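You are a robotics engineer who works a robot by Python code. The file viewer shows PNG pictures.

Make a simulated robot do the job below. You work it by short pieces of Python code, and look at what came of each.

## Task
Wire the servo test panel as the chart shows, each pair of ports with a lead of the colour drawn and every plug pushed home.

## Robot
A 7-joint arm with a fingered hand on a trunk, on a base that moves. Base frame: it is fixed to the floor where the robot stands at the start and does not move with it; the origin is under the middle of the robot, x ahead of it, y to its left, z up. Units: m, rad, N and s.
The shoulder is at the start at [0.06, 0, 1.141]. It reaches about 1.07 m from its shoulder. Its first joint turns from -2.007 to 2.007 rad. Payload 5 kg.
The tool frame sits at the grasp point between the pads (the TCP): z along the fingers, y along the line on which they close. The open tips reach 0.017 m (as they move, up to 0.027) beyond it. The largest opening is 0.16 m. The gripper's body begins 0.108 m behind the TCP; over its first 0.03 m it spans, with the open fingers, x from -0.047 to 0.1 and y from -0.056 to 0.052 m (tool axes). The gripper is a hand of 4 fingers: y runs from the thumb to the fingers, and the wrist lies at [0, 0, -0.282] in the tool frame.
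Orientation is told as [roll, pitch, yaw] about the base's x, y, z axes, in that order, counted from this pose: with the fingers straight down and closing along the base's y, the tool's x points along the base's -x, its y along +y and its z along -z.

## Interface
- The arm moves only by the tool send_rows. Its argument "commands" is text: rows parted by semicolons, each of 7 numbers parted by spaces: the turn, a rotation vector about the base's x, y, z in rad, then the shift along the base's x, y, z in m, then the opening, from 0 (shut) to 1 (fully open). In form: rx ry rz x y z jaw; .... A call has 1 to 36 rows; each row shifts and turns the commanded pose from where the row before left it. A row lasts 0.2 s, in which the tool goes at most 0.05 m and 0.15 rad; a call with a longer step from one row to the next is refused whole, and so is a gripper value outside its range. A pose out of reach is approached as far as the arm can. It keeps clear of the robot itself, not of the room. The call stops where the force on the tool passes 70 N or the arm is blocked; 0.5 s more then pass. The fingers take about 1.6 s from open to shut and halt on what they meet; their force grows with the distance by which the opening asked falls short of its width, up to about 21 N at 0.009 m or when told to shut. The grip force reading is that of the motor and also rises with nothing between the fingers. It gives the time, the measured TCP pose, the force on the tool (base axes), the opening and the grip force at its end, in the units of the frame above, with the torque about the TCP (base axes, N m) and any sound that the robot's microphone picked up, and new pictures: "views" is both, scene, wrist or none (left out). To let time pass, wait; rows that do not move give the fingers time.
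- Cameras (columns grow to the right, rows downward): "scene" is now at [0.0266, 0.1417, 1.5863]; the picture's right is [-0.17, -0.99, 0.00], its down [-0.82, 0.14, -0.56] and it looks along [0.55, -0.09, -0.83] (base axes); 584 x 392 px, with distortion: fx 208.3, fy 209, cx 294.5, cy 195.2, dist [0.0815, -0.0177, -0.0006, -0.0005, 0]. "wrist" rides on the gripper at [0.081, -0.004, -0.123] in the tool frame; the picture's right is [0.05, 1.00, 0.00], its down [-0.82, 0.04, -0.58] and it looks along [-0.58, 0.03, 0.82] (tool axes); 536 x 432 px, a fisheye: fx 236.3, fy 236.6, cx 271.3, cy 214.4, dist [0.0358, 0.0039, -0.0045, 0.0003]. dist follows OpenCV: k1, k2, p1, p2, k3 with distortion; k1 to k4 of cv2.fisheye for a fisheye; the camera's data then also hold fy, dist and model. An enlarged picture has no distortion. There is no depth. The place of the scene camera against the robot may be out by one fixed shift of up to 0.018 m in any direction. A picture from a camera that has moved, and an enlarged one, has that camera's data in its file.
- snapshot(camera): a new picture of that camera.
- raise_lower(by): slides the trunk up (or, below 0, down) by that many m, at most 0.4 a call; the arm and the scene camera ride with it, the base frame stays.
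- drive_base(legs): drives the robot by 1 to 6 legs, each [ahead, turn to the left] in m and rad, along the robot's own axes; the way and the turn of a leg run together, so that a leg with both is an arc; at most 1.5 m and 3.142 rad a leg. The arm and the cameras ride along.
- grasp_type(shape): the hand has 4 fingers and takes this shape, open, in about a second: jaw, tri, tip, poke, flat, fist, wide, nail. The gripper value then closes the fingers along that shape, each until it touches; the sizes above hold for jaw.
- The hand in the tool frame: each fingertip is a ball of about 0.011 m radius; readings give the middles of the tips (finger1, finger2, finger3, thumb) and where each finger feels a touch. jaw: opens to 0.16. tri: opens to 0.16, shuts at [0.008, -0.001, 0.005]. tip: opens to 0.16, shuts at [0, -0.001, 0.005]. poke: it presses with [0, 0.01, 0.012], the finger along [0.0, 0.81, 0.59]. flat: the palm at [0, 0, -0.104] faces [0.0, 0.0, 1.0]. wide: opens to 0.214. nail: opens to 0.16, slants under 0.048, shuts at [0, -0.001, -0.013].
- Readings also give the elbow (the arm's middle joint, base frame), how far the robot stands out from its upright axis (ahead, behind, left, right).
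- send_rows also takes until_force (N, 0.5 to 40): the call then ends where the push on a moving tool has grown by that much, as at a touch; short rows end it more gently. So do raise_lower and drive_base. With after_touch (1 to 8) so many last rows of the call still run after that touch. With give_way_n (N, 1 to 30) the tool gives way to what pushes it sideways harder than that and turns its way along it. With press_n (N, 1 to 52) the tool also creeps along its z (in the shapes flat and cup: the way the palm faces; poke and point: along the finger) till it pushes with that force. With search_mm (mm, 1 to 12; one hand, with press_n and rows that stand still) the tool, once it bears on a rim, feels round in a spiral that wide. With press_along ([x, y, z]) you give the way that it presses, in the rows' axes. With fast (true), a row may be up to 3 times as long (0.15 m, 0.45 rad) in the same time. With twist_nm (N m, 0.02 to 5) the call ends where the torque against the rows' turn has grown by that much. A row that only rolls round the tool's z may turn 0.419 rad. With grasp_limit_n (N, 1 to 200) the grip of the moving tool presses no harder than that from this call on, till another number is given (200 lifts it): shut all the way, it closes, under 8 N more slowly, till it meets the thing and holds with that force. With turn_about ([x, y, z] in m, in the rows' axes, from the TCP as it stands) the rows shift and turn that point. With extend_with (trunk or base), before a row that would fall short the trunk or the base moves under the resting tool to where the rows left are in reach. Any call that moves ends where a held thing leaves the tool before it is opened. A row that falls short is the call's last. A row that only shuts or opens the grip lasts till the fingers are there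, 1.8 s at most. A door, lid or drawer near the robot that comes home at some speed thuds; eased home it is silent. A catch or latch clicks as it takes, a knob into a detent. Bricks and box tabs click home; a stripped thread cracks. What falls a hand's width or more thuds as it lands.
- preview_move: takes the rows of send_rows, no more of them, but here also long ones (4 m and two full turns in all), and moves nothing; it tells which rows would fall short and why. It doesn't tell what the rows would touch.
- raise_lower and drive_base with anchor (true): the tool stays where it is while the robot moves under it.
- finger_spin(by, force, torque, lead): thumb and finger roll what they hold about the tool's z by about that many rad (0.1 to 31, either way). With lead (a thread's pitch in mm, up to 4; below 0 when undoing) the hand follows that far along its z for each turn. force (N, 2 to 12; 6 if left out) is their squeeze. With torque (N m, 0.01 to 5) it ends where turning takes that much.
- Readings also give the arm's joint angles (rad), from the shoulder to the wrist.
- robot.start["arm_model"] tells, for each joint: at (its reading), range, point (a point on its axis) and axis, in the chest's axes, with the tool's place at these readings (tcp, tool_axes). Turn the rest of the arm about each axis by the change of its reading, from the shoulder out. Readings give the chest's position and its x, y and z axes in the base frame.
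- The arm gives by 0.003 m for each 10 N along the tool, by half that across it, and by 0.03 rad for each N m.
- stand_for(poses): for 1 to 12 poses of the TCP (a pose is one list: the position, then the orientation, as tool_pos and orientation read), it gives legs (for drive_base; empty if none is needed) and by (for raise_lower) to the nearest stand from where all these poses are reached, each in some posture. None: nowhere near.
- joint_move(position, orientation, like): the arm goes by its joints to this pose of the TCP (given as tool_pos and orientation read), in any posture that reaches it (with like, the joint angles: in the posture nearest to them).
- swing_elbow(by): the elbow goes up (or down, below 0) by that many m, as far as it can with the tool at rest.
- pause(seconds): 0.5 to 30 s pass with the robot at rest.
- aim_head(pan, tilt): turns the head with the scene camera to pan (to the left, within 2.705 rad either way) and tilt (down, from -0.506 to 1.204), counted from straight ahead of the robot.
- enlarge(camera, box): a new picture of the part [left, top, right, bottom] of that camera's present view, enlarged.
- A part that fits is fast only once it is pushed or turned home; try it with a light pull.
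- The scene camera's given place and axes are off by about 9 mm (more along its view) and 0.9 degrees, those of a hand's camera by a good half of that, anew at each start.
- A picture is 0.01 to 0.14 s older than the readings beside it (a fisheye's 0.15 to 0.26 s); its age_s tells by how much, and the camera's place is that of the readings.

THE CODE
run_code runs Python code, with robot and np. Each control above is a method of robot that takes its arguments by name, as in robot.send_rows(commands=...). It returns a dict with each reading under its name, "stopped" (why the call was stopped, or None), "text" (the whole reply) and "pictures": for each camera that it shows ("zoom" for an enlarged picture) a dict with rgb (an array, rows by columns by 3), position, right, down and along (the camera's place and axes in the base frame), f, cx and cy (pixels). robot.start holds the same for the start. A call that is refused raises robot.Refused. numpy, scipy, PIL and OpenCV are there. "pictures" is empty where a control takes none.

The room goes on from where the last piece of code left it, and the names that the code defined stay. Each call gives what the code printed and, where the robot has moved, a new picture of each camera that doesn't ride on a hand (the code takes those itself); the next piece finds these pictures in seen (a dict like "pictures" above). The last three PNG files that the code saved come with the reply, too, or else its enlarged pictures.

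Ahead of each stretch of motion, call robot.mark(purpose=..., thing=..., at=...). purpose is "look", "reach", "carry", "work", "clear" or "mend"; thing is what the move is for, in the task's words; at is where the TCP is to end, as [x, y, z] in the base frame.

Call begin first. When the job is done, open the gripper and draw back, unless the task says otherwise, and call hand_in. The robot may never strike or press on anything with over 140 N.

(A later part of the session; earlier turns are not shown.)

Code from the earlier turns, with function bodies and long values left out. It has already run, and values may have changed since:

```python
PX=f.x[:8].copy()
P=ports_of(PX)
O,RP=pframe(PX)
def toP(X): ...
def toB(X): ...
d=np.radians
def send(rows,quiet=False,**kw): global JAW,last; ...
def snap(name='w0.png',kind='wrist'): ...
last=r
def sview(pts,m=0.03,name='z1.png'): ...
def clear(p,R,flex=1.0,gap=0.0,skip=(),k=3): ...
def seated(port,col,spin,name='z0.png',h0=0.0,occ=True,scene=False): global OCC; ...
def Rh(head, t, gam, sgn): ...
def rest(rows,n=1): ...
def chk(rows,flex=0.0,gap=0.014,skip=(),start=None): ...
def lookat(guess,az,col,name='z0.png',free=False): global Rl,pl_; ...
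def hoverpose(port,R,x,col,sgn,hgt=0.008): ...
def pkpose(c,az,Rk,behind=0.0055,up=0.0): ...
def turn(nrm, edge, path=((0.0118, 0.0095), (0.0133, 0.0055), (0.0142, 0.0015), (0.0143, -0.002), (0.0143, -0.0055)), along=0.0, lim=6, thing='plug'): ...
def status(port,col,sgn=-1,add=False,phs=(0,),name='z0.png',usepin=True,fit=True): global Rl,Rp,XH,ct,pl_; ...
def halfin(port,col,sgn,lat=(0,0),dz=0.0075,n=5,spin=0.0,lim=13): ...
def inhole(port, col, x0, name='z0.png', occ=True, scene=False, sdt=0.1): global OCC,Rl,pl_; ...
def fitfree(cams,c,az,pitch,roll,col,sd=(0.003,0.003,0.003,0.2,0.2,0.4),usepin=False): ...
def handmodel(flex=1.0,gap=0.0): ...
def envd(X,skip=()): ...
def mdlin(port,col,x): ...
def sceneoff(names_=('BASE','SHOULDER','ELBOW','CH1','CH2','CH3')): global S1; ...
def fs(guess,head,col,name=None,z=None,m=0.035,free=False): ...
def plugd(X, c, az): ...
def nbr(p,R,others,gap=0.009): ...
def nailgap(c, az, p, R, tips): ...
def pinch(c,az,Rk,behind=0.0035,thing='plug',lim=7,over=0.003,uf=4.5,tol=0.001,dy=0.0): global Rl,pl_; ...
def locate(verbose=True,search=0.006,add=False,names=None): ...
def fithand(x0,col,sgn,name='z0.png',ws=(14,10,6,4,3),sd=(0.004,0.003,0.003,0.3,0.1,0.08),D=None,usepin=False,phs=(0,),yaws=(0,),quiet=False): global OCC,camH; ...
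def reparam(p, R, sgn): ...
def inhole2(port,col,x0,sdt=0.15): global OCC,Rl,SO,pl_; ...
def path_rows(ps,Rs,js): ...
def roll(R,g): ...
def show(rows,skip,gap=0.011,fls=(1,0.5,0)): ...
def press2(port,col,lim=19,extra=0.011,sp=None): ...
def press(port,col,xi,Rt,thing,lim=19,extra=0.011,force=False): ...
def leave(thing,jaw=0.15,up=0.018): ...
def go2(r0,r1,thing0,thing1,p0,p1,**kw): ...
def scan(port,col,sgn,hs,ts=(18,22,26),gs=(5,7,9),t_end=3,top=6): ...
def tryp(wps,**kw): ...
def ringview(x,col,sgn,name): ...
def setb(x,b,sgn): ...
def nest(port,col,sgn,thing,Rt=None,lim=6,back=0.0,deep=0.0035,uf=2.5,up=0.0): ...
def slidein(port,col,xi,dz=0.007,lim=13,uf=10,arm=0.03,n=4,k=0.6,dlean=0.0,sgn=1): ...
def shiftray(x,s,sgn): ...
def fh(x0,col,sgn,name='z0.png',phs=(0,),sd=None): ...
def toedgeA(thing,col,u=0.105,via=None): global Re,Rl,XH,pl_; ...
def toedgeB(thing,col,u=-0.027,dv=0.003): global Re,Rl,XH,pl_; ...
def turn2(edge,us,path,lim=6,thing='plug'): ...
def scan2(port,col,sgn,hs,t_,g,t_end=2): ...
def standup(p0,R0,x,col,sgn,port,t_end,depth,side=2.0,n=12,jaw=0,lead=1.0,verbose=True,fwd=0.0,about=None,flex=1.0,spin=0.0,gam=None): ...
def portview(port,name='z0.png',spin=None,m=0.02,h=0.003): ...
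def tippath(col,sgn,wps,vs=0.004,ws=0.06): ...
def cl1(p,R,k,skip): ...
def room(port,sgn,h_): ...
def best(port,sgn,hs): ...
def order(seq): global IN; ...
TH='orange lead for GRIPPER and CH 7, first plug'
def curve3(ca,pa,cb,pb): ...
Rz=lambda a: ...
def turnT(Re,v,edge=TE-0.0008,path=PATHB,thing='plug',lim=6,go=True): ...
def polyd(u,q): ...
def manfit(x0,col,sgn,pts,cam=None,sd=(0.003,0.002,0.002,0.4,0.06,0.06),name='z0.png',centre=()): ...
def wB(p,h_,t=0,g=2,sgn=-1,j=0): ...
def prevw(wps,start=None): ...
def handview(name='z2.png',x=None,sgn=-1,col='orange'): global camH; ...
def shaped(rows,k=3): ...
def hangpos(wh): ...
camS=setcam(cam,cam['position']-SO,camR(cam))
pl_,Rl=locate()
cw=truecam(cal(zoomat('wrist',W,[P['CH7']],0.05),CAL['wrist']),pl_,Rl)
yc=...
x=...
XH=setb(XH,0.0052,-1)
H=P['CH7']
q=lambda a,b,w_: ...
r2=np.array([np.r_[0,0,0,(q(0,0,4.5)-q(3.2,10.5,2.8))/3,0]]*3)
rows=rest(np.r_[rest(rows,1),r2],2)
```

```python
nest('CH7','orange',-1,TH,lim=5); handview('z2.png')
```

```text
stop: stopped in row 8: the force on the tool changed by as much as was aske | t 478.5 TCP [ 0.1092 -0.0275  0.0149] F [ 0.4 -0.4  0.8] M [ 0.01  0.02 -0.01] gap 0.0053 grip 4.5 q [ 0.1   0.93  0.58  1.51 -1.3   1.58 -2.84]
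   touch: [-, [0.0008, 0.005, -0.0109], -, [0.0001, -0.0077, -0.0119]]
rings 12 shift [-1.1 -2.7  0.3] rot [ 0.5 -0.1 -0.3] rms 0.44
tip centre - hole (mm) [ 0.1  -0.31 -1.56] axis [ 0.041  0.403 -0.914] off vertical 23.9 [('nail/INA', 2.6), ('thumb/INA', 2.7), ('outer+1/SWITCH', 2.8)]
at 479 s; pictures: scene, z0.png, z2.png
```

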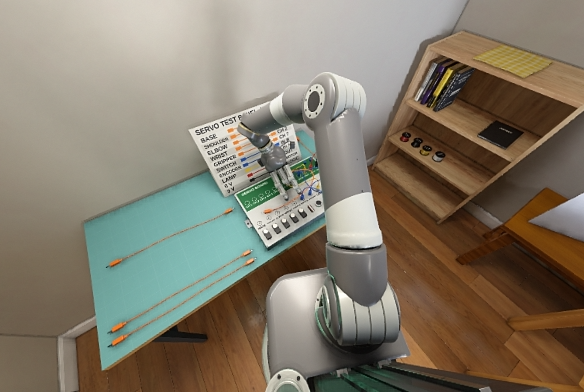

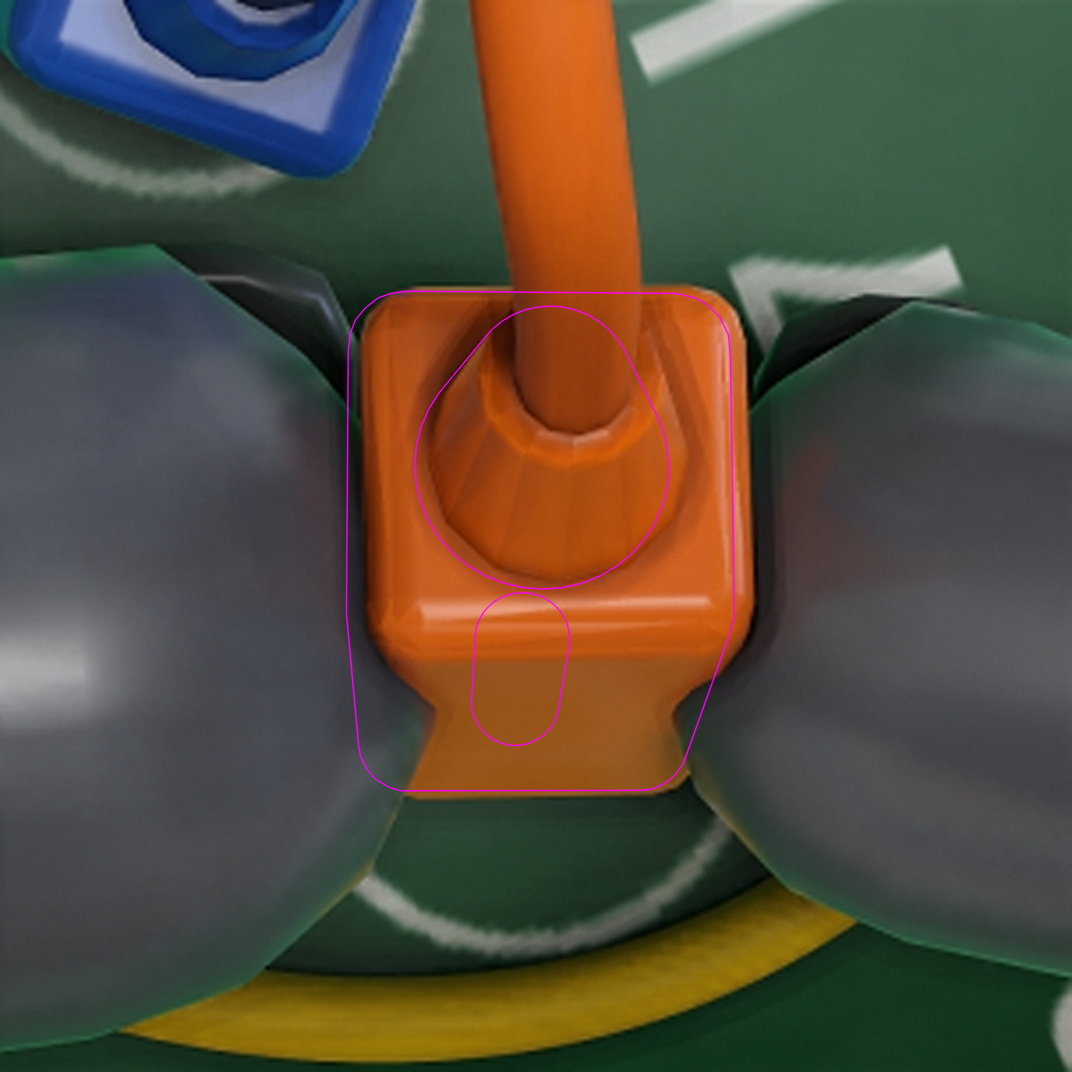

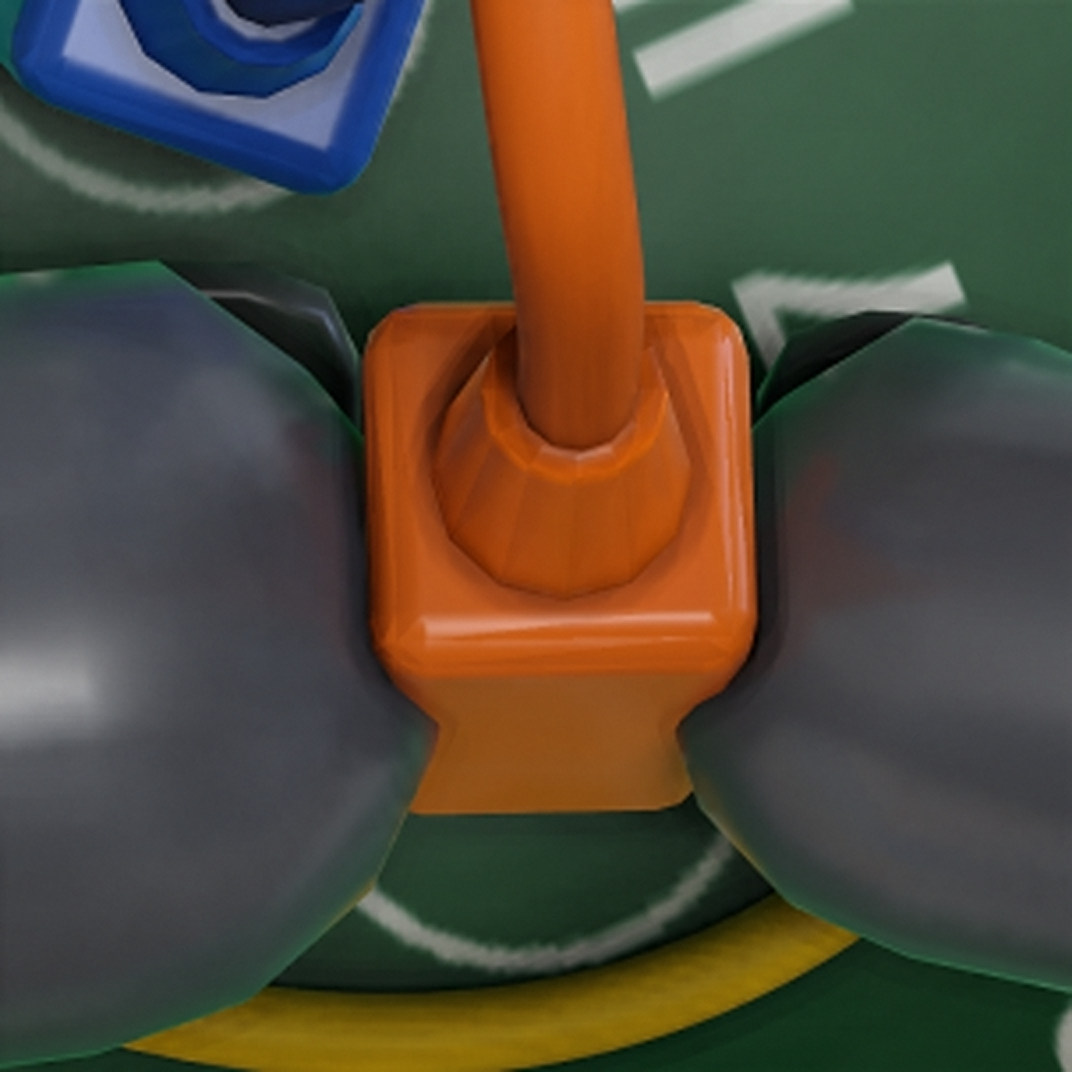

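```python
x=manfit(XH,'orange',-1,[(0,365,400),(0,367,480),(0,752,400),(0,754,480),(0,450,813),(0,620,812),(0,430,302),(0,680,301)],centre=[(-0.021,578,394),(-0.013,563,470)],name='z2.png')
XH=setb(x,0.0046,-1); status('CH7','orange',-1,fit=False)
for sp in (0,-3):
    rows,x1=standup(pl_,Rl,XH,'orange',-1,'CH7',2,0.002,gam=5.5,spin=sp)
```

```text
in hand: behind 5.0 side 0.2 off 2.3 mm; pivot 40.5 yaw -3.1 roll -4.0 deg [ 0.9 -0.2  0.8  0.4 -0.6  0.1 -1.  -0.6 -0.1  0.6  0.6  0.4 -0.1  0.2
  0.1 -0.1 -0.2 -0.3]
set [4.6 0.2 2.2]
rings 12 shift [-1.1 -2.7  0. ] rot [ 0.2  1.8 -0.5] rms 0.45
tip centre - hole (mm) [ 0.38 -0.04 -0.82] axis [ 0.064  0.416 -0.907] off vertical 24.9 [('nail/INA', 2.6), ('thumb/INA', 2.8), ('outer+1/SWITCH', 2.9)]
pivot by 48 side 0.4 [('nail/INA', 2.6), ('outer+1/SWITCH', 2.3), ('outer+1/SWITCH', 2.1), ('outer+1/SWITCH', 3.3), ('outer+1/SWITCH', 6.7)] roll 5.5 | 5.5 lower: [('outer-1/panel', 2.5), ('outer+1/panel', 4.5), ('outer+1/SWITCH', 6.7)] open [('nail/panel', 8.0)] [('nail/panel', 8.0)]
pivot by 48 side 0.4 [('nail/INA', 2.6), ('outer+1/SWITCH', 3.1), ('outer+1/SWITCH', 4.0), ('outer+1/SWITCH', 6.8), ('outer-1/panel', 8.0)] roll 5.5 | 5.5 lower: [('outer-1/panel', 2.5), ('outer+1/panel', 4.5), ('nail/panel', 8.5)] open [('nail/panel', 8.0)] [('nail/panel', 8.0)]
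at 479 s; pictures: z2.png
```

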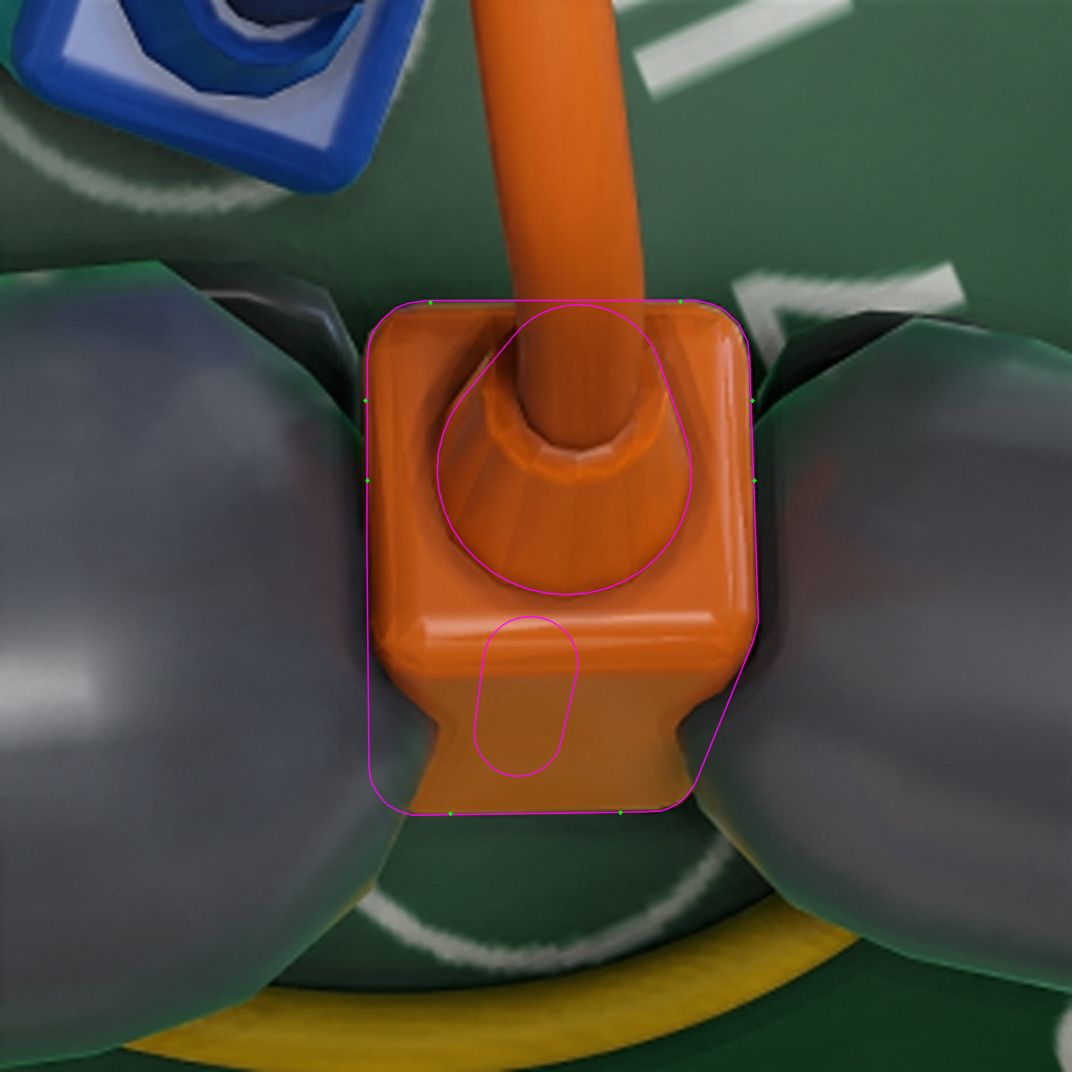

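```python
robot.mark(purpose='work',thing=TH,at=list(standup.end[0])); send(rest(rows,1),grasp_limit_n=5,until_force=7)
xi=inhole('CH7','orange',[0.0113,PX[3]+d(61),0,0],sdt=0.15); W=snap('w0.png')
```

```text
stop:  | t 482.5 TCP [ 0.1138 -0.0103  0.014 ] F [-0.  -1.2  0.5] M [-0.02  0.05 -0.02] gap 0.0049 grip 4.3 q [ 0.44  0.87  0.81  1.7  -1.05  1.18 -2.74]
   touch: [-, [0.0002, 0.0045, -0.0122], -, [0.0004, -0.0077, -0.0076]]
CH7 gap 12.04 mm spin 61 tilt u -1.4 v 0.1 deg n 81 score 65 pinch [ 0.8  1.9 27.2]
at 482 s; pictures: scene, z0.png, w0.png
```

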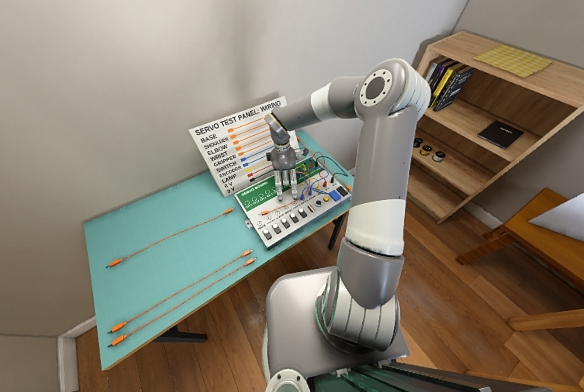

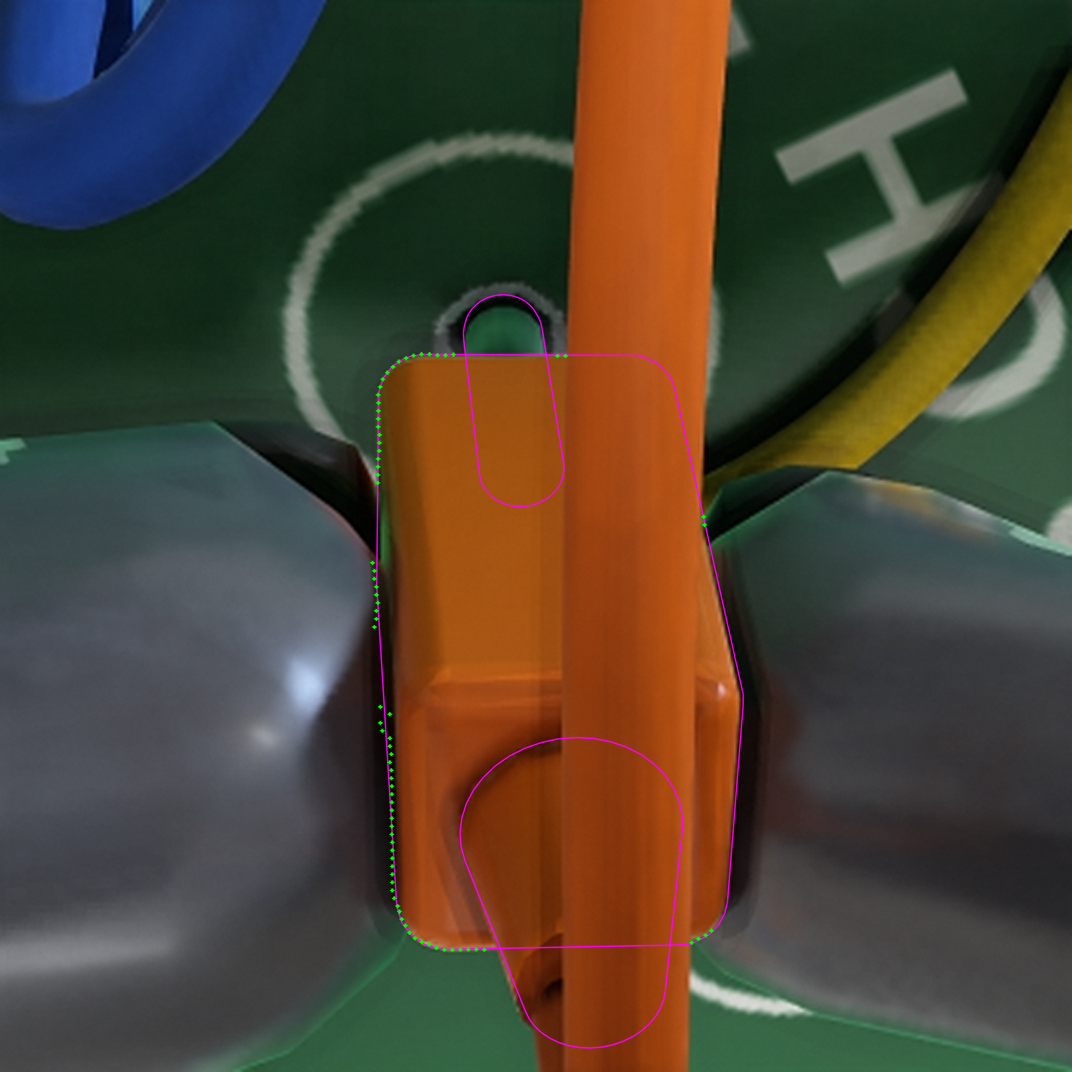

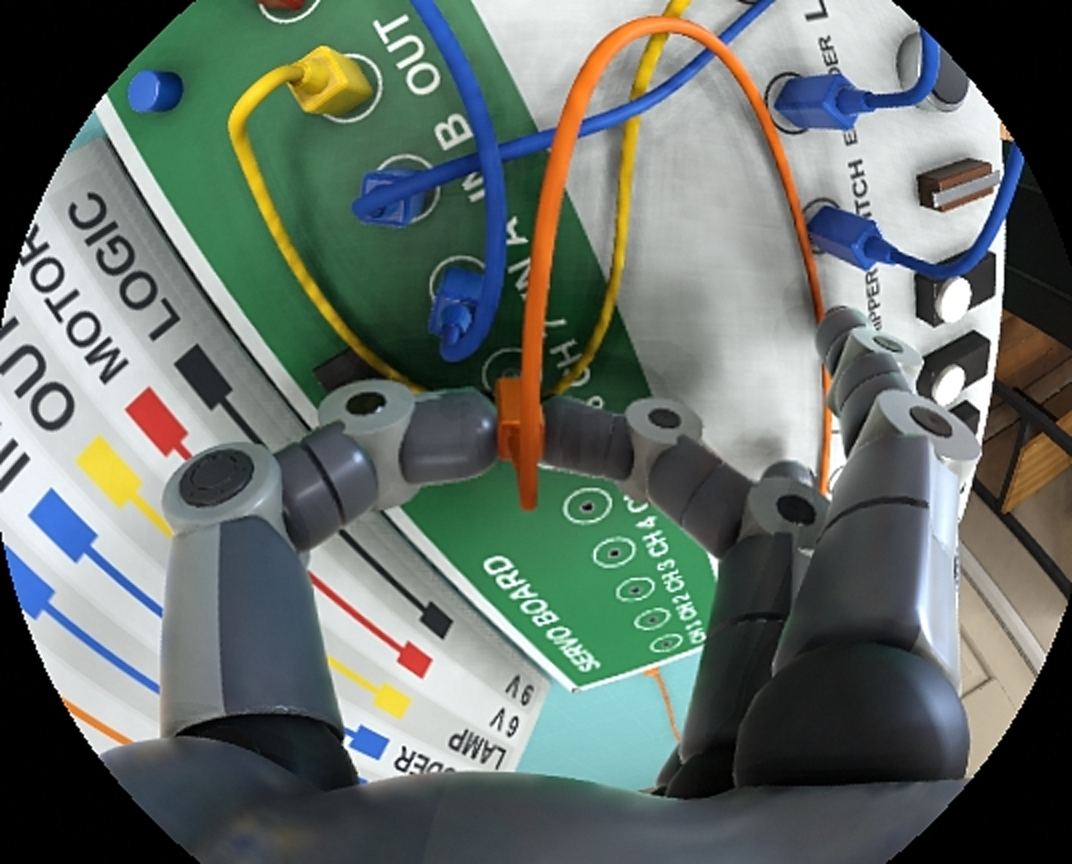

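```python
rows=slidein('CH7','orange',xi,dz=0.0058,sgn=-1,k=0.5,dlean=1); send(rows,grasp_limit_n=13,until_force=10)
xi=inhole('CH7','orange',[0.0065,xi[1],0,0],sdt=0.1)
```

```text
n 5 clear [('outer-1/panel', 1.1), ('outer-1/panel', 2.6), ('outer-1/panel', 4.0)] end outer-1/panel 1.1
lean 2.0 -> 1.0
stop:  | t 483.8 TCP [ 0.1141 -0.0111  0.0099] F [0.5 0.3 0.5] M [-0.03  0.03  0.05] gap 0.0043 grip 13.3 q [ 0.45  0.89  0.81  1.7  -1.04  1.17 -2.74]
   touch: [-, [0.0011, 0.0054, -0.0071], -, [0.0009, -0.0073, -0.007]]
CH7 gap 7.69 mm spin 62 tilt u 1.5 v -0.3 deg n 124 score 104 pinch [ 1.6  1.9 22.9]
at 484 s; pictures: scene, z0.png
```

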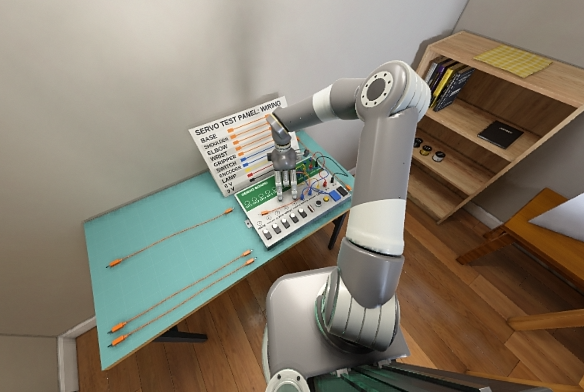

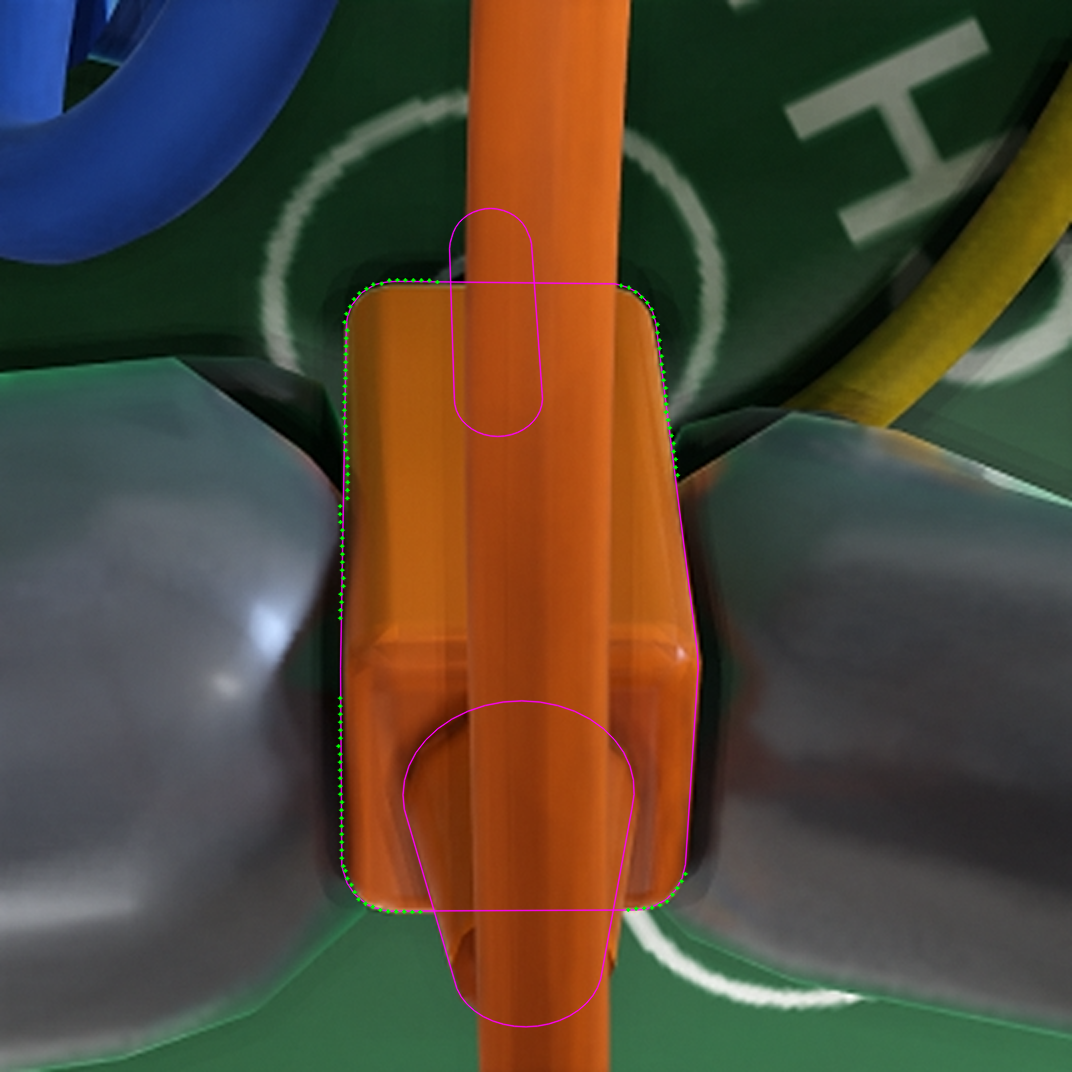

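```python
x=press('CH7','orange',xi,Rh(61,0,3,-1),TH)
```

```text
n 5 clear [('nail/panel', 8.6), ('thumb/INA', 13.3), ('thumb/INA', 13.8)] end thumb/INA 15.1
stop:  | t 486.2 TCP [ 0.1129 -0.0123  0.0259] F [0.3 1.1 0.1] M [-0.01 -0.01 -0.01] gap 0.0215 grip 0.1 q [ 0.49  0.84  0.84  1.75 -1.03  1.11 -2.71]
   mean force: [-0.06, -0.09, 0.23]
CH7 gap 7.37 mm spin 62 tilt u 0.5 v -0.1 deg n 124 score 105 pinch [ 0.2  0.9 38.1]
stop: stopped in row 10: the force on the tool changed by as much as was ask | t 489.4 TCP [ 0.1138 -0.0127  0.0186] F [-1.1  0.4  4.4] M [ 0.01 -0.   -0.01] gap 0.0052 grip 21.1 q [ 0.48  0.85  0.83  1.75 -1.03  1.1  -2.71]
   touch: [-, [0.001, 0.0051, -0.0036], -, [0.0006, -0.0067, -0.0041]] | heard: snap
CH7 gap 0.46 mm spin 65 tilt u -0.5 v -1.0 deg n 106 score 84 pinch [ 0.4 -0.  31.9]
['6V', 'MOTOR', '9V', 'LOGIC', 'OUT', 'LAMP', 'INB', 'SWITCH', 'INA', 'ENCODER', 'CH7']
at 489 s; pictures: scene, z1.png, z0.png
```

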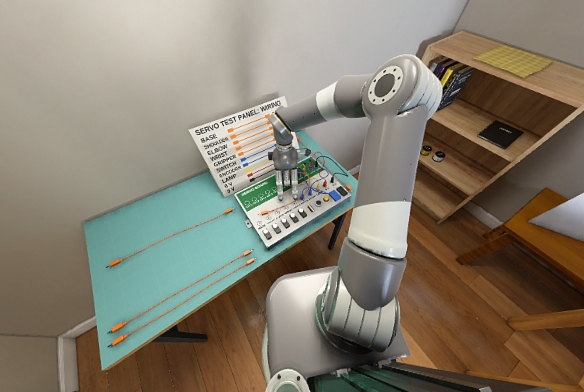

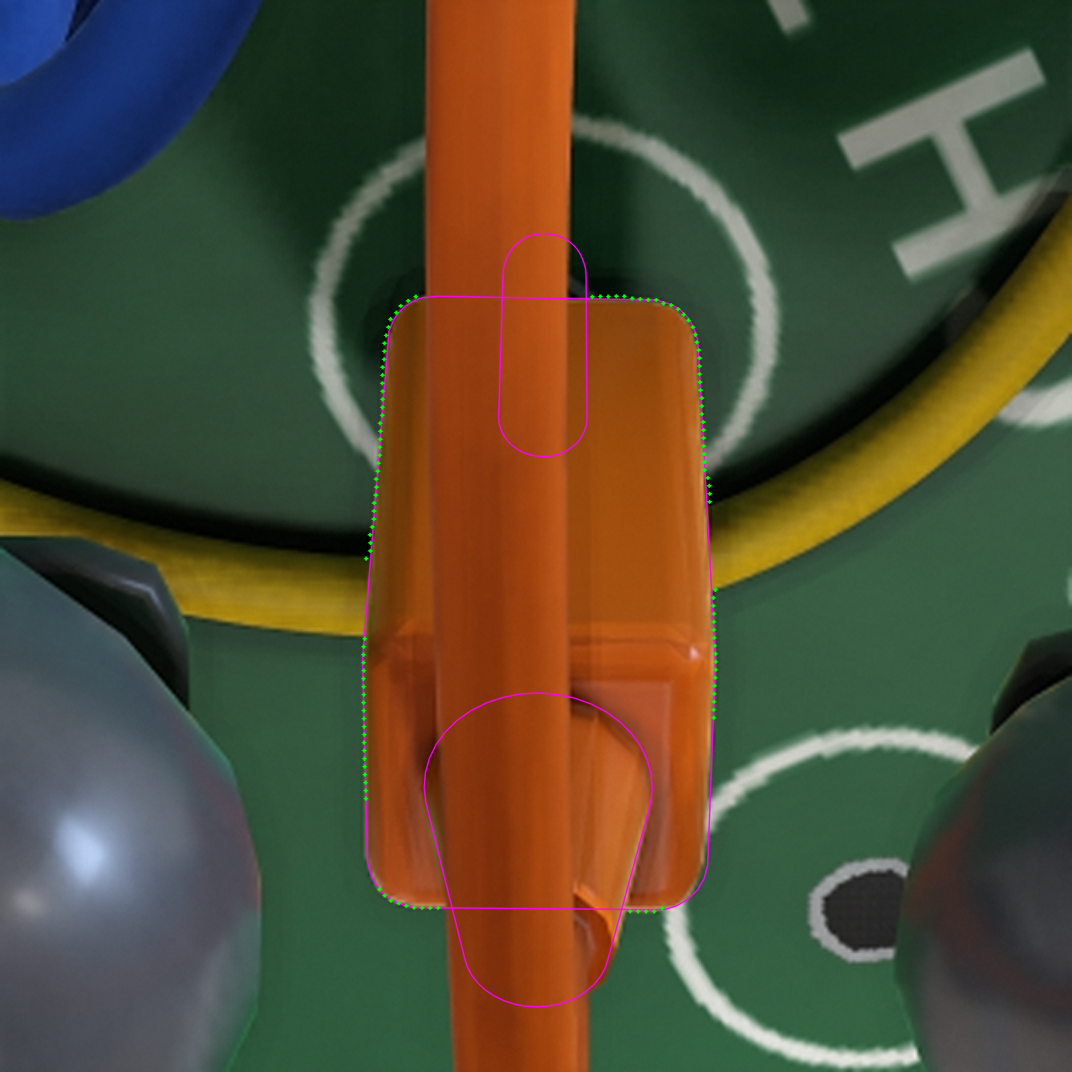

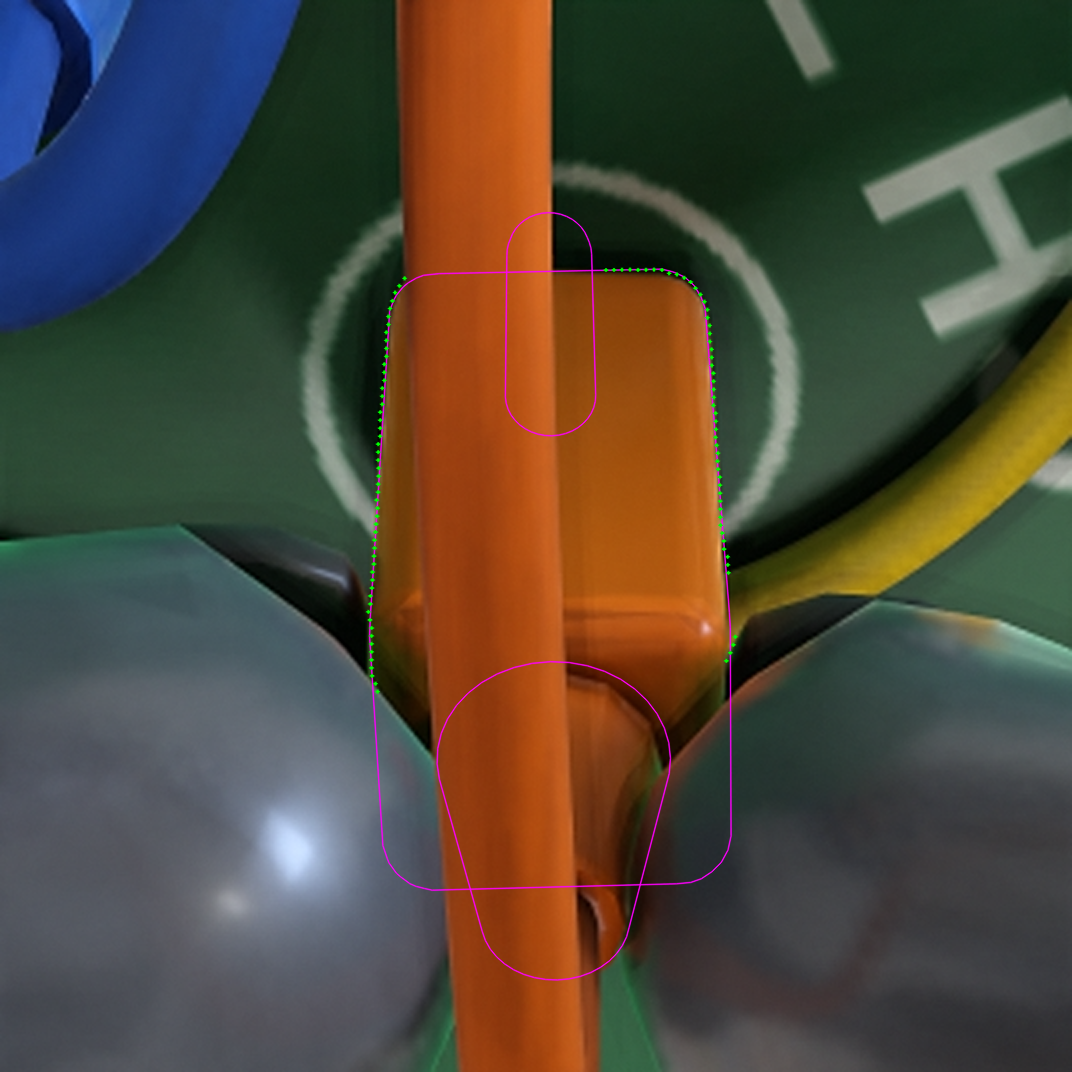

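```python
SO=sceneoff(); c,az=fs(toB([0.025,0.138,0.006]),80,'orange',name='z0.png'); h_=np.degrees(az-PX[3])
for g in (1,3,5):
    Rk=Rh(h_,0,g,1); p=pkpose(c,az,Rk,0.0035); print(g,[(a,float(b)) for a,b in clear(p,Rk,0,0.011,k=5)])
cam=sview([toB([0.0,0.2,0]),toB([0.15,-0.06,0.06]),toB([-0.03,-0.05,0.0])],0.03,name='z1.png')
```

```text
scene off [-0.7  0.2  0. ] 6
orange at [ 26.6 146.7   6. ] heading 73.5 pitch 0.0 roll 0.0 n 67 score 65
1 [('nail/panel', -1.5), ('finger/panel', -0.4), ('thumb/panel', 0.7), ('outer+1/panel', 4.5), ('outer-1/panel', 4.5)]
3 [('nail/panel', -1.6), ('thumb/panel', -0.1), ('finger/panel', 0.3), ('thumb/parts', 6.5), ('outer+1/panel', 8.8)]
5 [('nail/panel', -2.4), ('thumb/panel', -0.9), ('finger/panel', 1.0), ('thumb/parts', 5.5), ('outer+1/panel', 13.2)]
at 489 s; pictures: z0.png, z1.png
```

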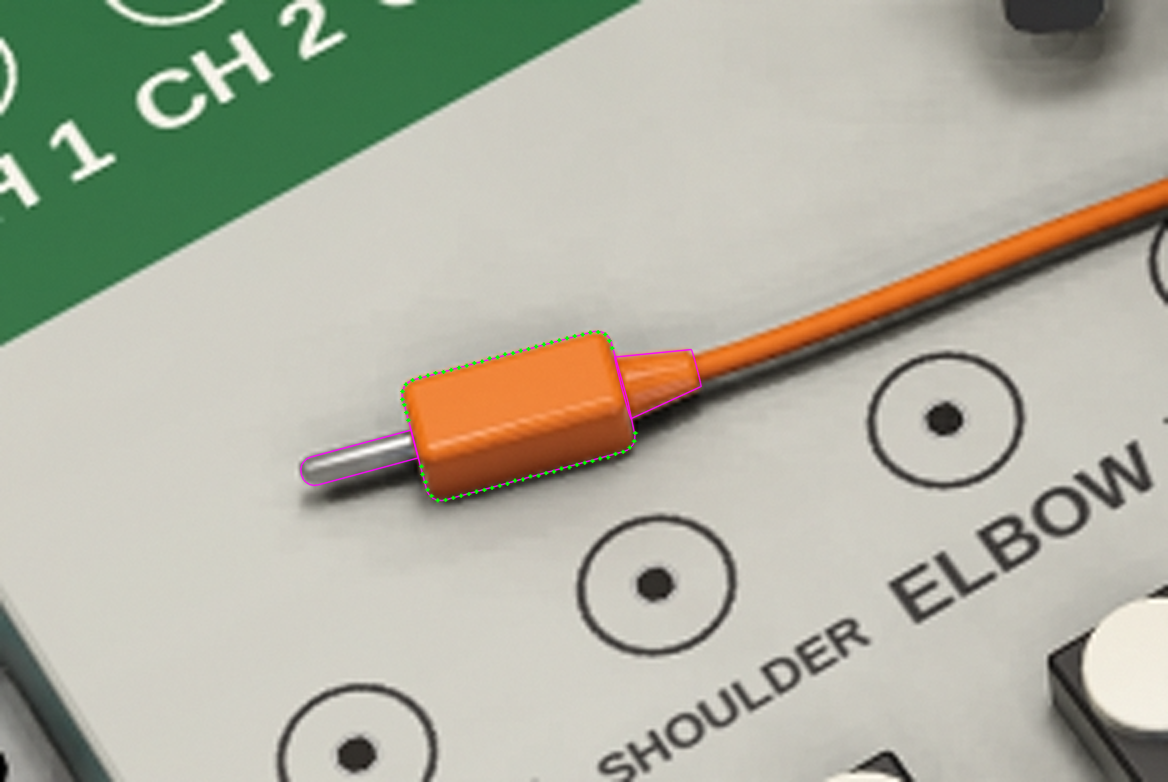

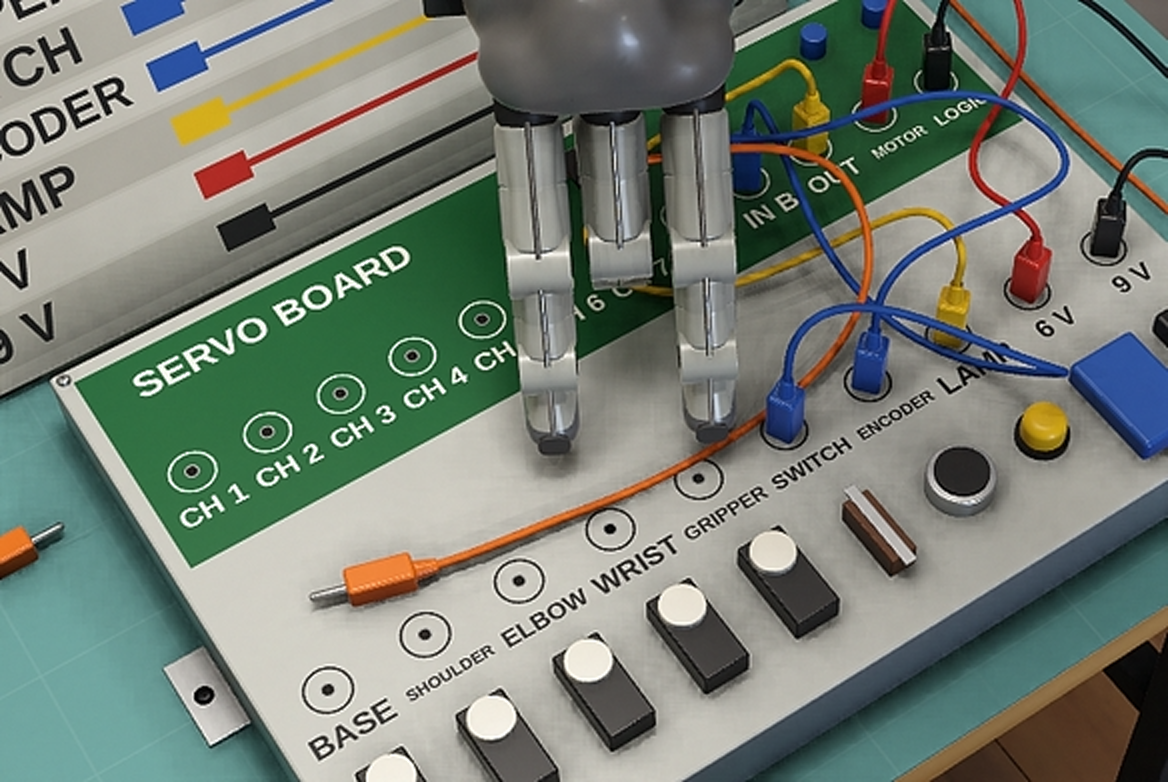

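```python
TH0=TH; TH='orange lead for GRIPPER and CH 7, second plug'
Rk=Rh(h_,0,3,1); pk=pkpose(c,az,Rk,0.0033,0.016); r0,p0,Rc=leave('',0.15)
wA=lambda p,yaz,g=3,j=0.135,t=0:wB(p,yaz+90,t,g,1,j)
r1=tryp([wA([0.112,0.02,0.068],143,j=0.15),wA([0.075,0.085,0.065],95),wA([0.038,0.132,0.05],30),(pk,Rk,0.135)],start=(p0,Rc),jaw0=0.15,ws=0.135); chk(r1,flex=0,gap=0.012,start=(p0,Rc))
go2(r0,r1,TH0,TH,p0,pk); c,az,_,_=lookat(c,az,'orange'); seated('CH7','orange',PX[3]+d(64),name='z1.png',occ=False) if False else None
S1=robot.snapshot(camera='scene')['pictures']['scene']; cam=sview([toB([0.0,0.2,0]),toB([0.15,-0.06,0.06]),toB([-0.03,-0.05,0.0])],0.03,name='z1.png')
```

```text
26 every row is in reach

n 26 clear [('nail/panel', 14.3), ('nail/panel', 15.9), ('nail/CH7', 19.1)] end nail/panel 14.3
stop:  | t 496.1 TCP [0.0268 0.1437 0.0125] F [ 0.4  0.5 -0.3] M [ 0.   -0.03  0.02] gap 0.0219 grip 0.1 q [-0.18  0.44  0.27  2.21 -0.43  0.54  0.4 ]
   mean force: [-0.16, -0.08, 0.04]
rings 8 shift [ 0.8 -0.8 -0.9] rot [-1.5 -0.4 -1. ] rms 0.32
orange at [ 26.6 146.7   6. ] heading 73.3 pitch -0.0 roll -0.0 n 141 score 121
at 496 s; pictures: scene, z0.png, z1.png
```

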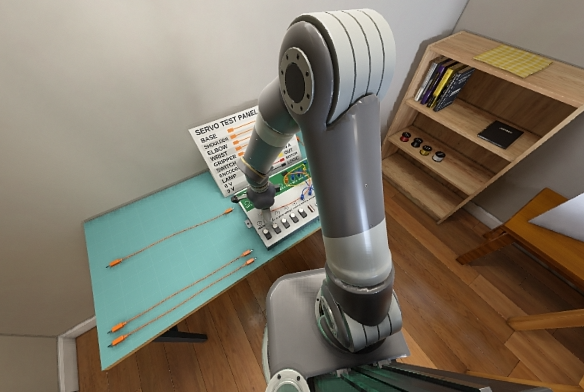

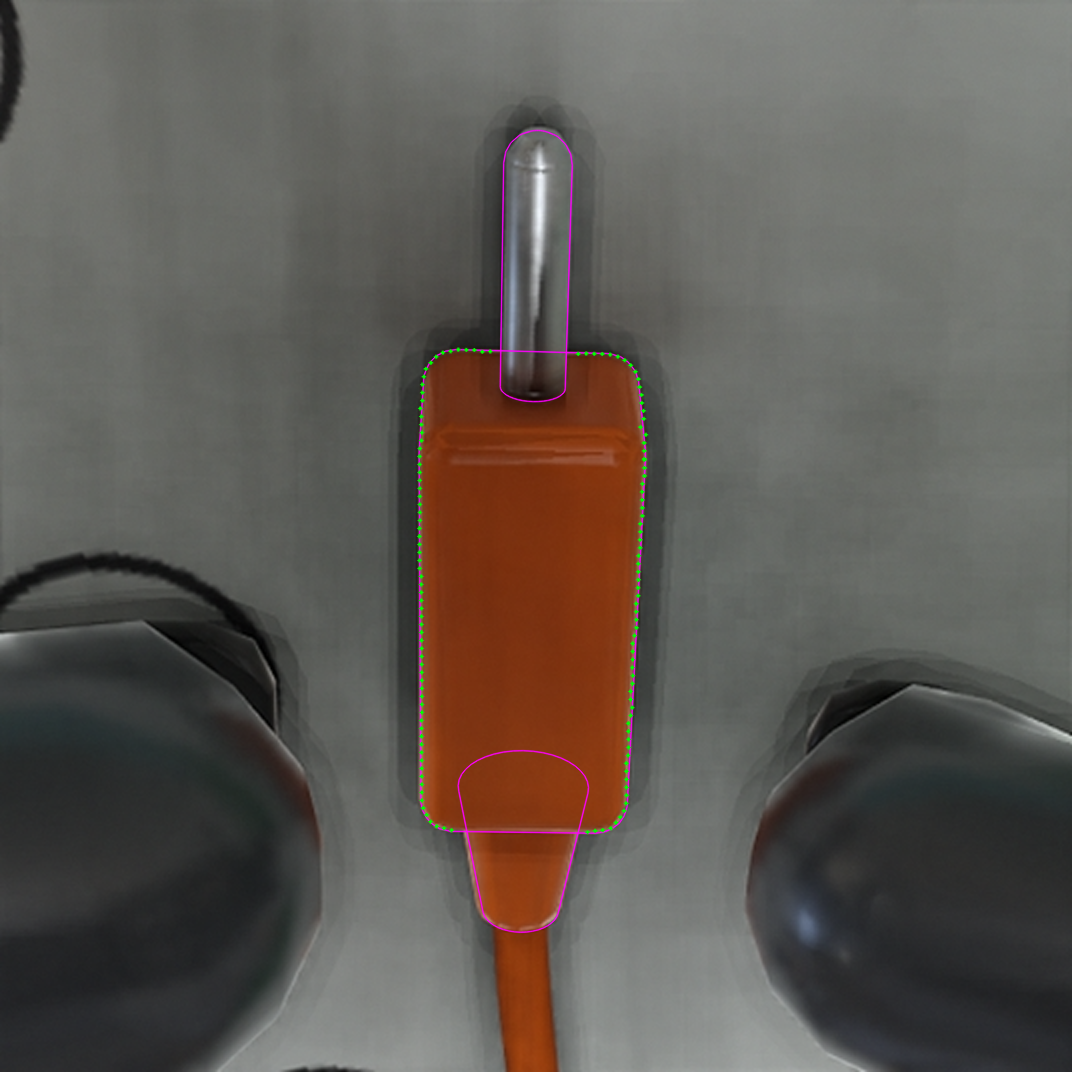

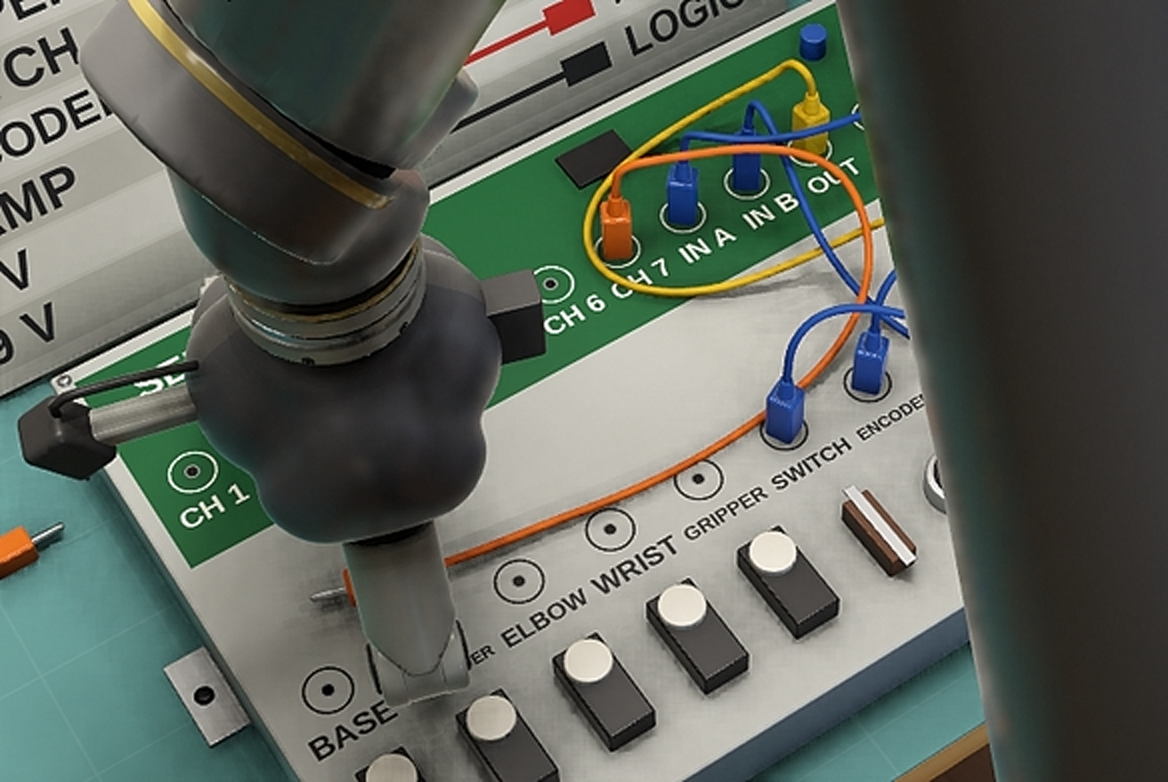

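```python
ok=pinch(c,az,Rk,0.0035,TH)
if ok:
    XH=fh([0.004,0,0.005,0,0,0],'orange',1); print(last['fingertips'])
```

```text
stop: stopped in row 7: the force on the tool changed by as much as was aske | t 498.1 TCP [ 0.027   0.1437 -0.0008] F [0.4 0.1 1.7] M [ 0.01  0.04 -0.01] gap 0.0221 grip 0.0 q [-0.2   0.48  0.25  2.21 -0.44  0.5   0.44]
   touch: [-, -, -, [0.0, -0.024, -0.0018]]
above the aim by -0.1 mm
stop:  | t 500.2 TCP [ 0.0296  0.1417 -0.0016] F [ 2.9 -0.6  5.8] M [-0.17 -0.63 -0.02] gap 0.0075 grip 7.1 q [-0.21  0.47  0.24  2.22 -0.44  0.47  0.46]
   touch: [[0.0299, 0.1065, 0.0077], [-0.0005, 0.0047, -0.0115], [-0.03, 0.1054, 0.0088], [0.0002, -0.0073, -0.0129]]
in hand: behind 2.6 side 0.4 off 5.5 mm; pivot 0.5 yaw 0.1 roll 3.3 deg
[[0.0299, 0.1065, -0.0004], [-0.0008, 0.0123, -0.0124], [-0.0299, 0.1061, -0.0013], [0.0002, -0.0183, -0.0138]]
at 500 s; pictures: scene, z0.png
```

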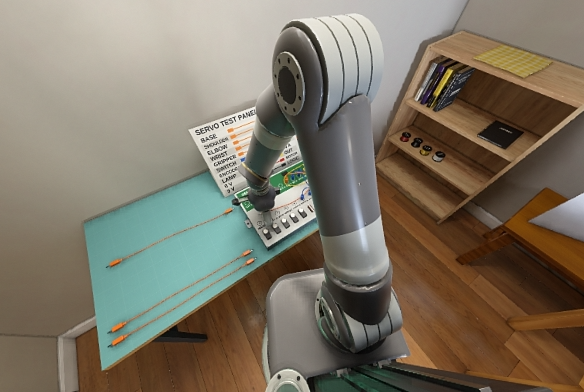

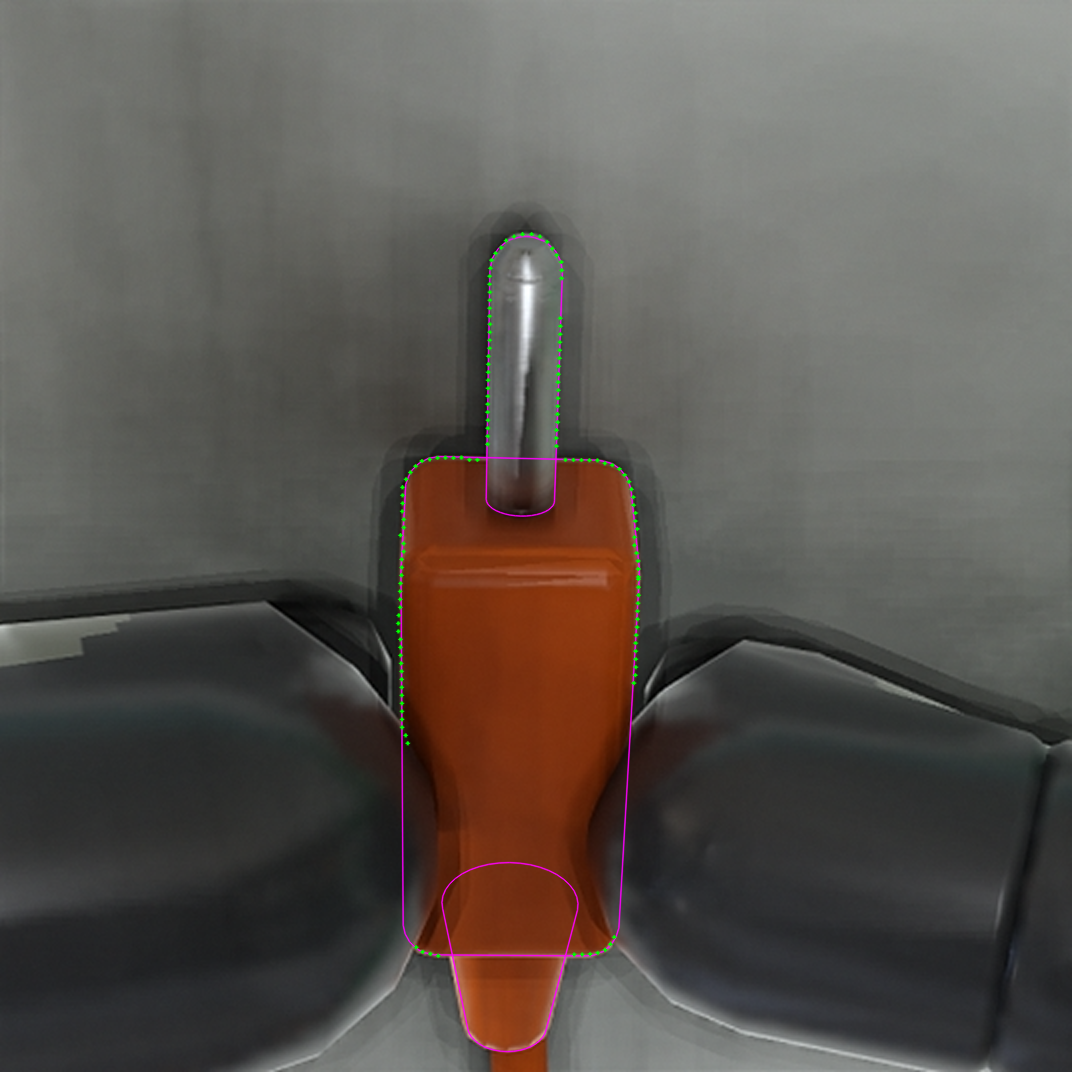

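```python
x=toedgeA(TH,'orange'); S1=robot.snapshot(camera='scene')['pictures']['scene']; W=snap('w0.png')
```

```text
n 12 clear [('outer-1/panel', -0.7), ('nail/panel', 4.6), ('nail/panel', 10.3)] end nail/panel 4.6
stop:  | t 502.7 TCP [0.1067 0.2219 0.0032] F [-0.1 -0.5 -0.4] M [ 0.    0.01 -0.04] gap 0.0072 grip 6.5 q [-0.33  0.58  0.29  2.01 -0.53  0.55  0.34]
   mean force: [-0.02, -0.02, -0.28] | touch: [-, [-0.0004, 0.0048, -0.0113], -, [-0.0003, -0.0068, -0.0126]]
in hand: behind 2.8 side 0.2 off 5.0 mm; pivot -2.3 yaw -0.2 roll 2.4 deg
rings 8 shift [-0.2 -0.   0.6] rot [ 0.9 -0.3 -1.8] rms 0.24
[0.10425419 0.22209484 0.01523367]
at 503 s; pictures: scene, z1.png, w0.png
```

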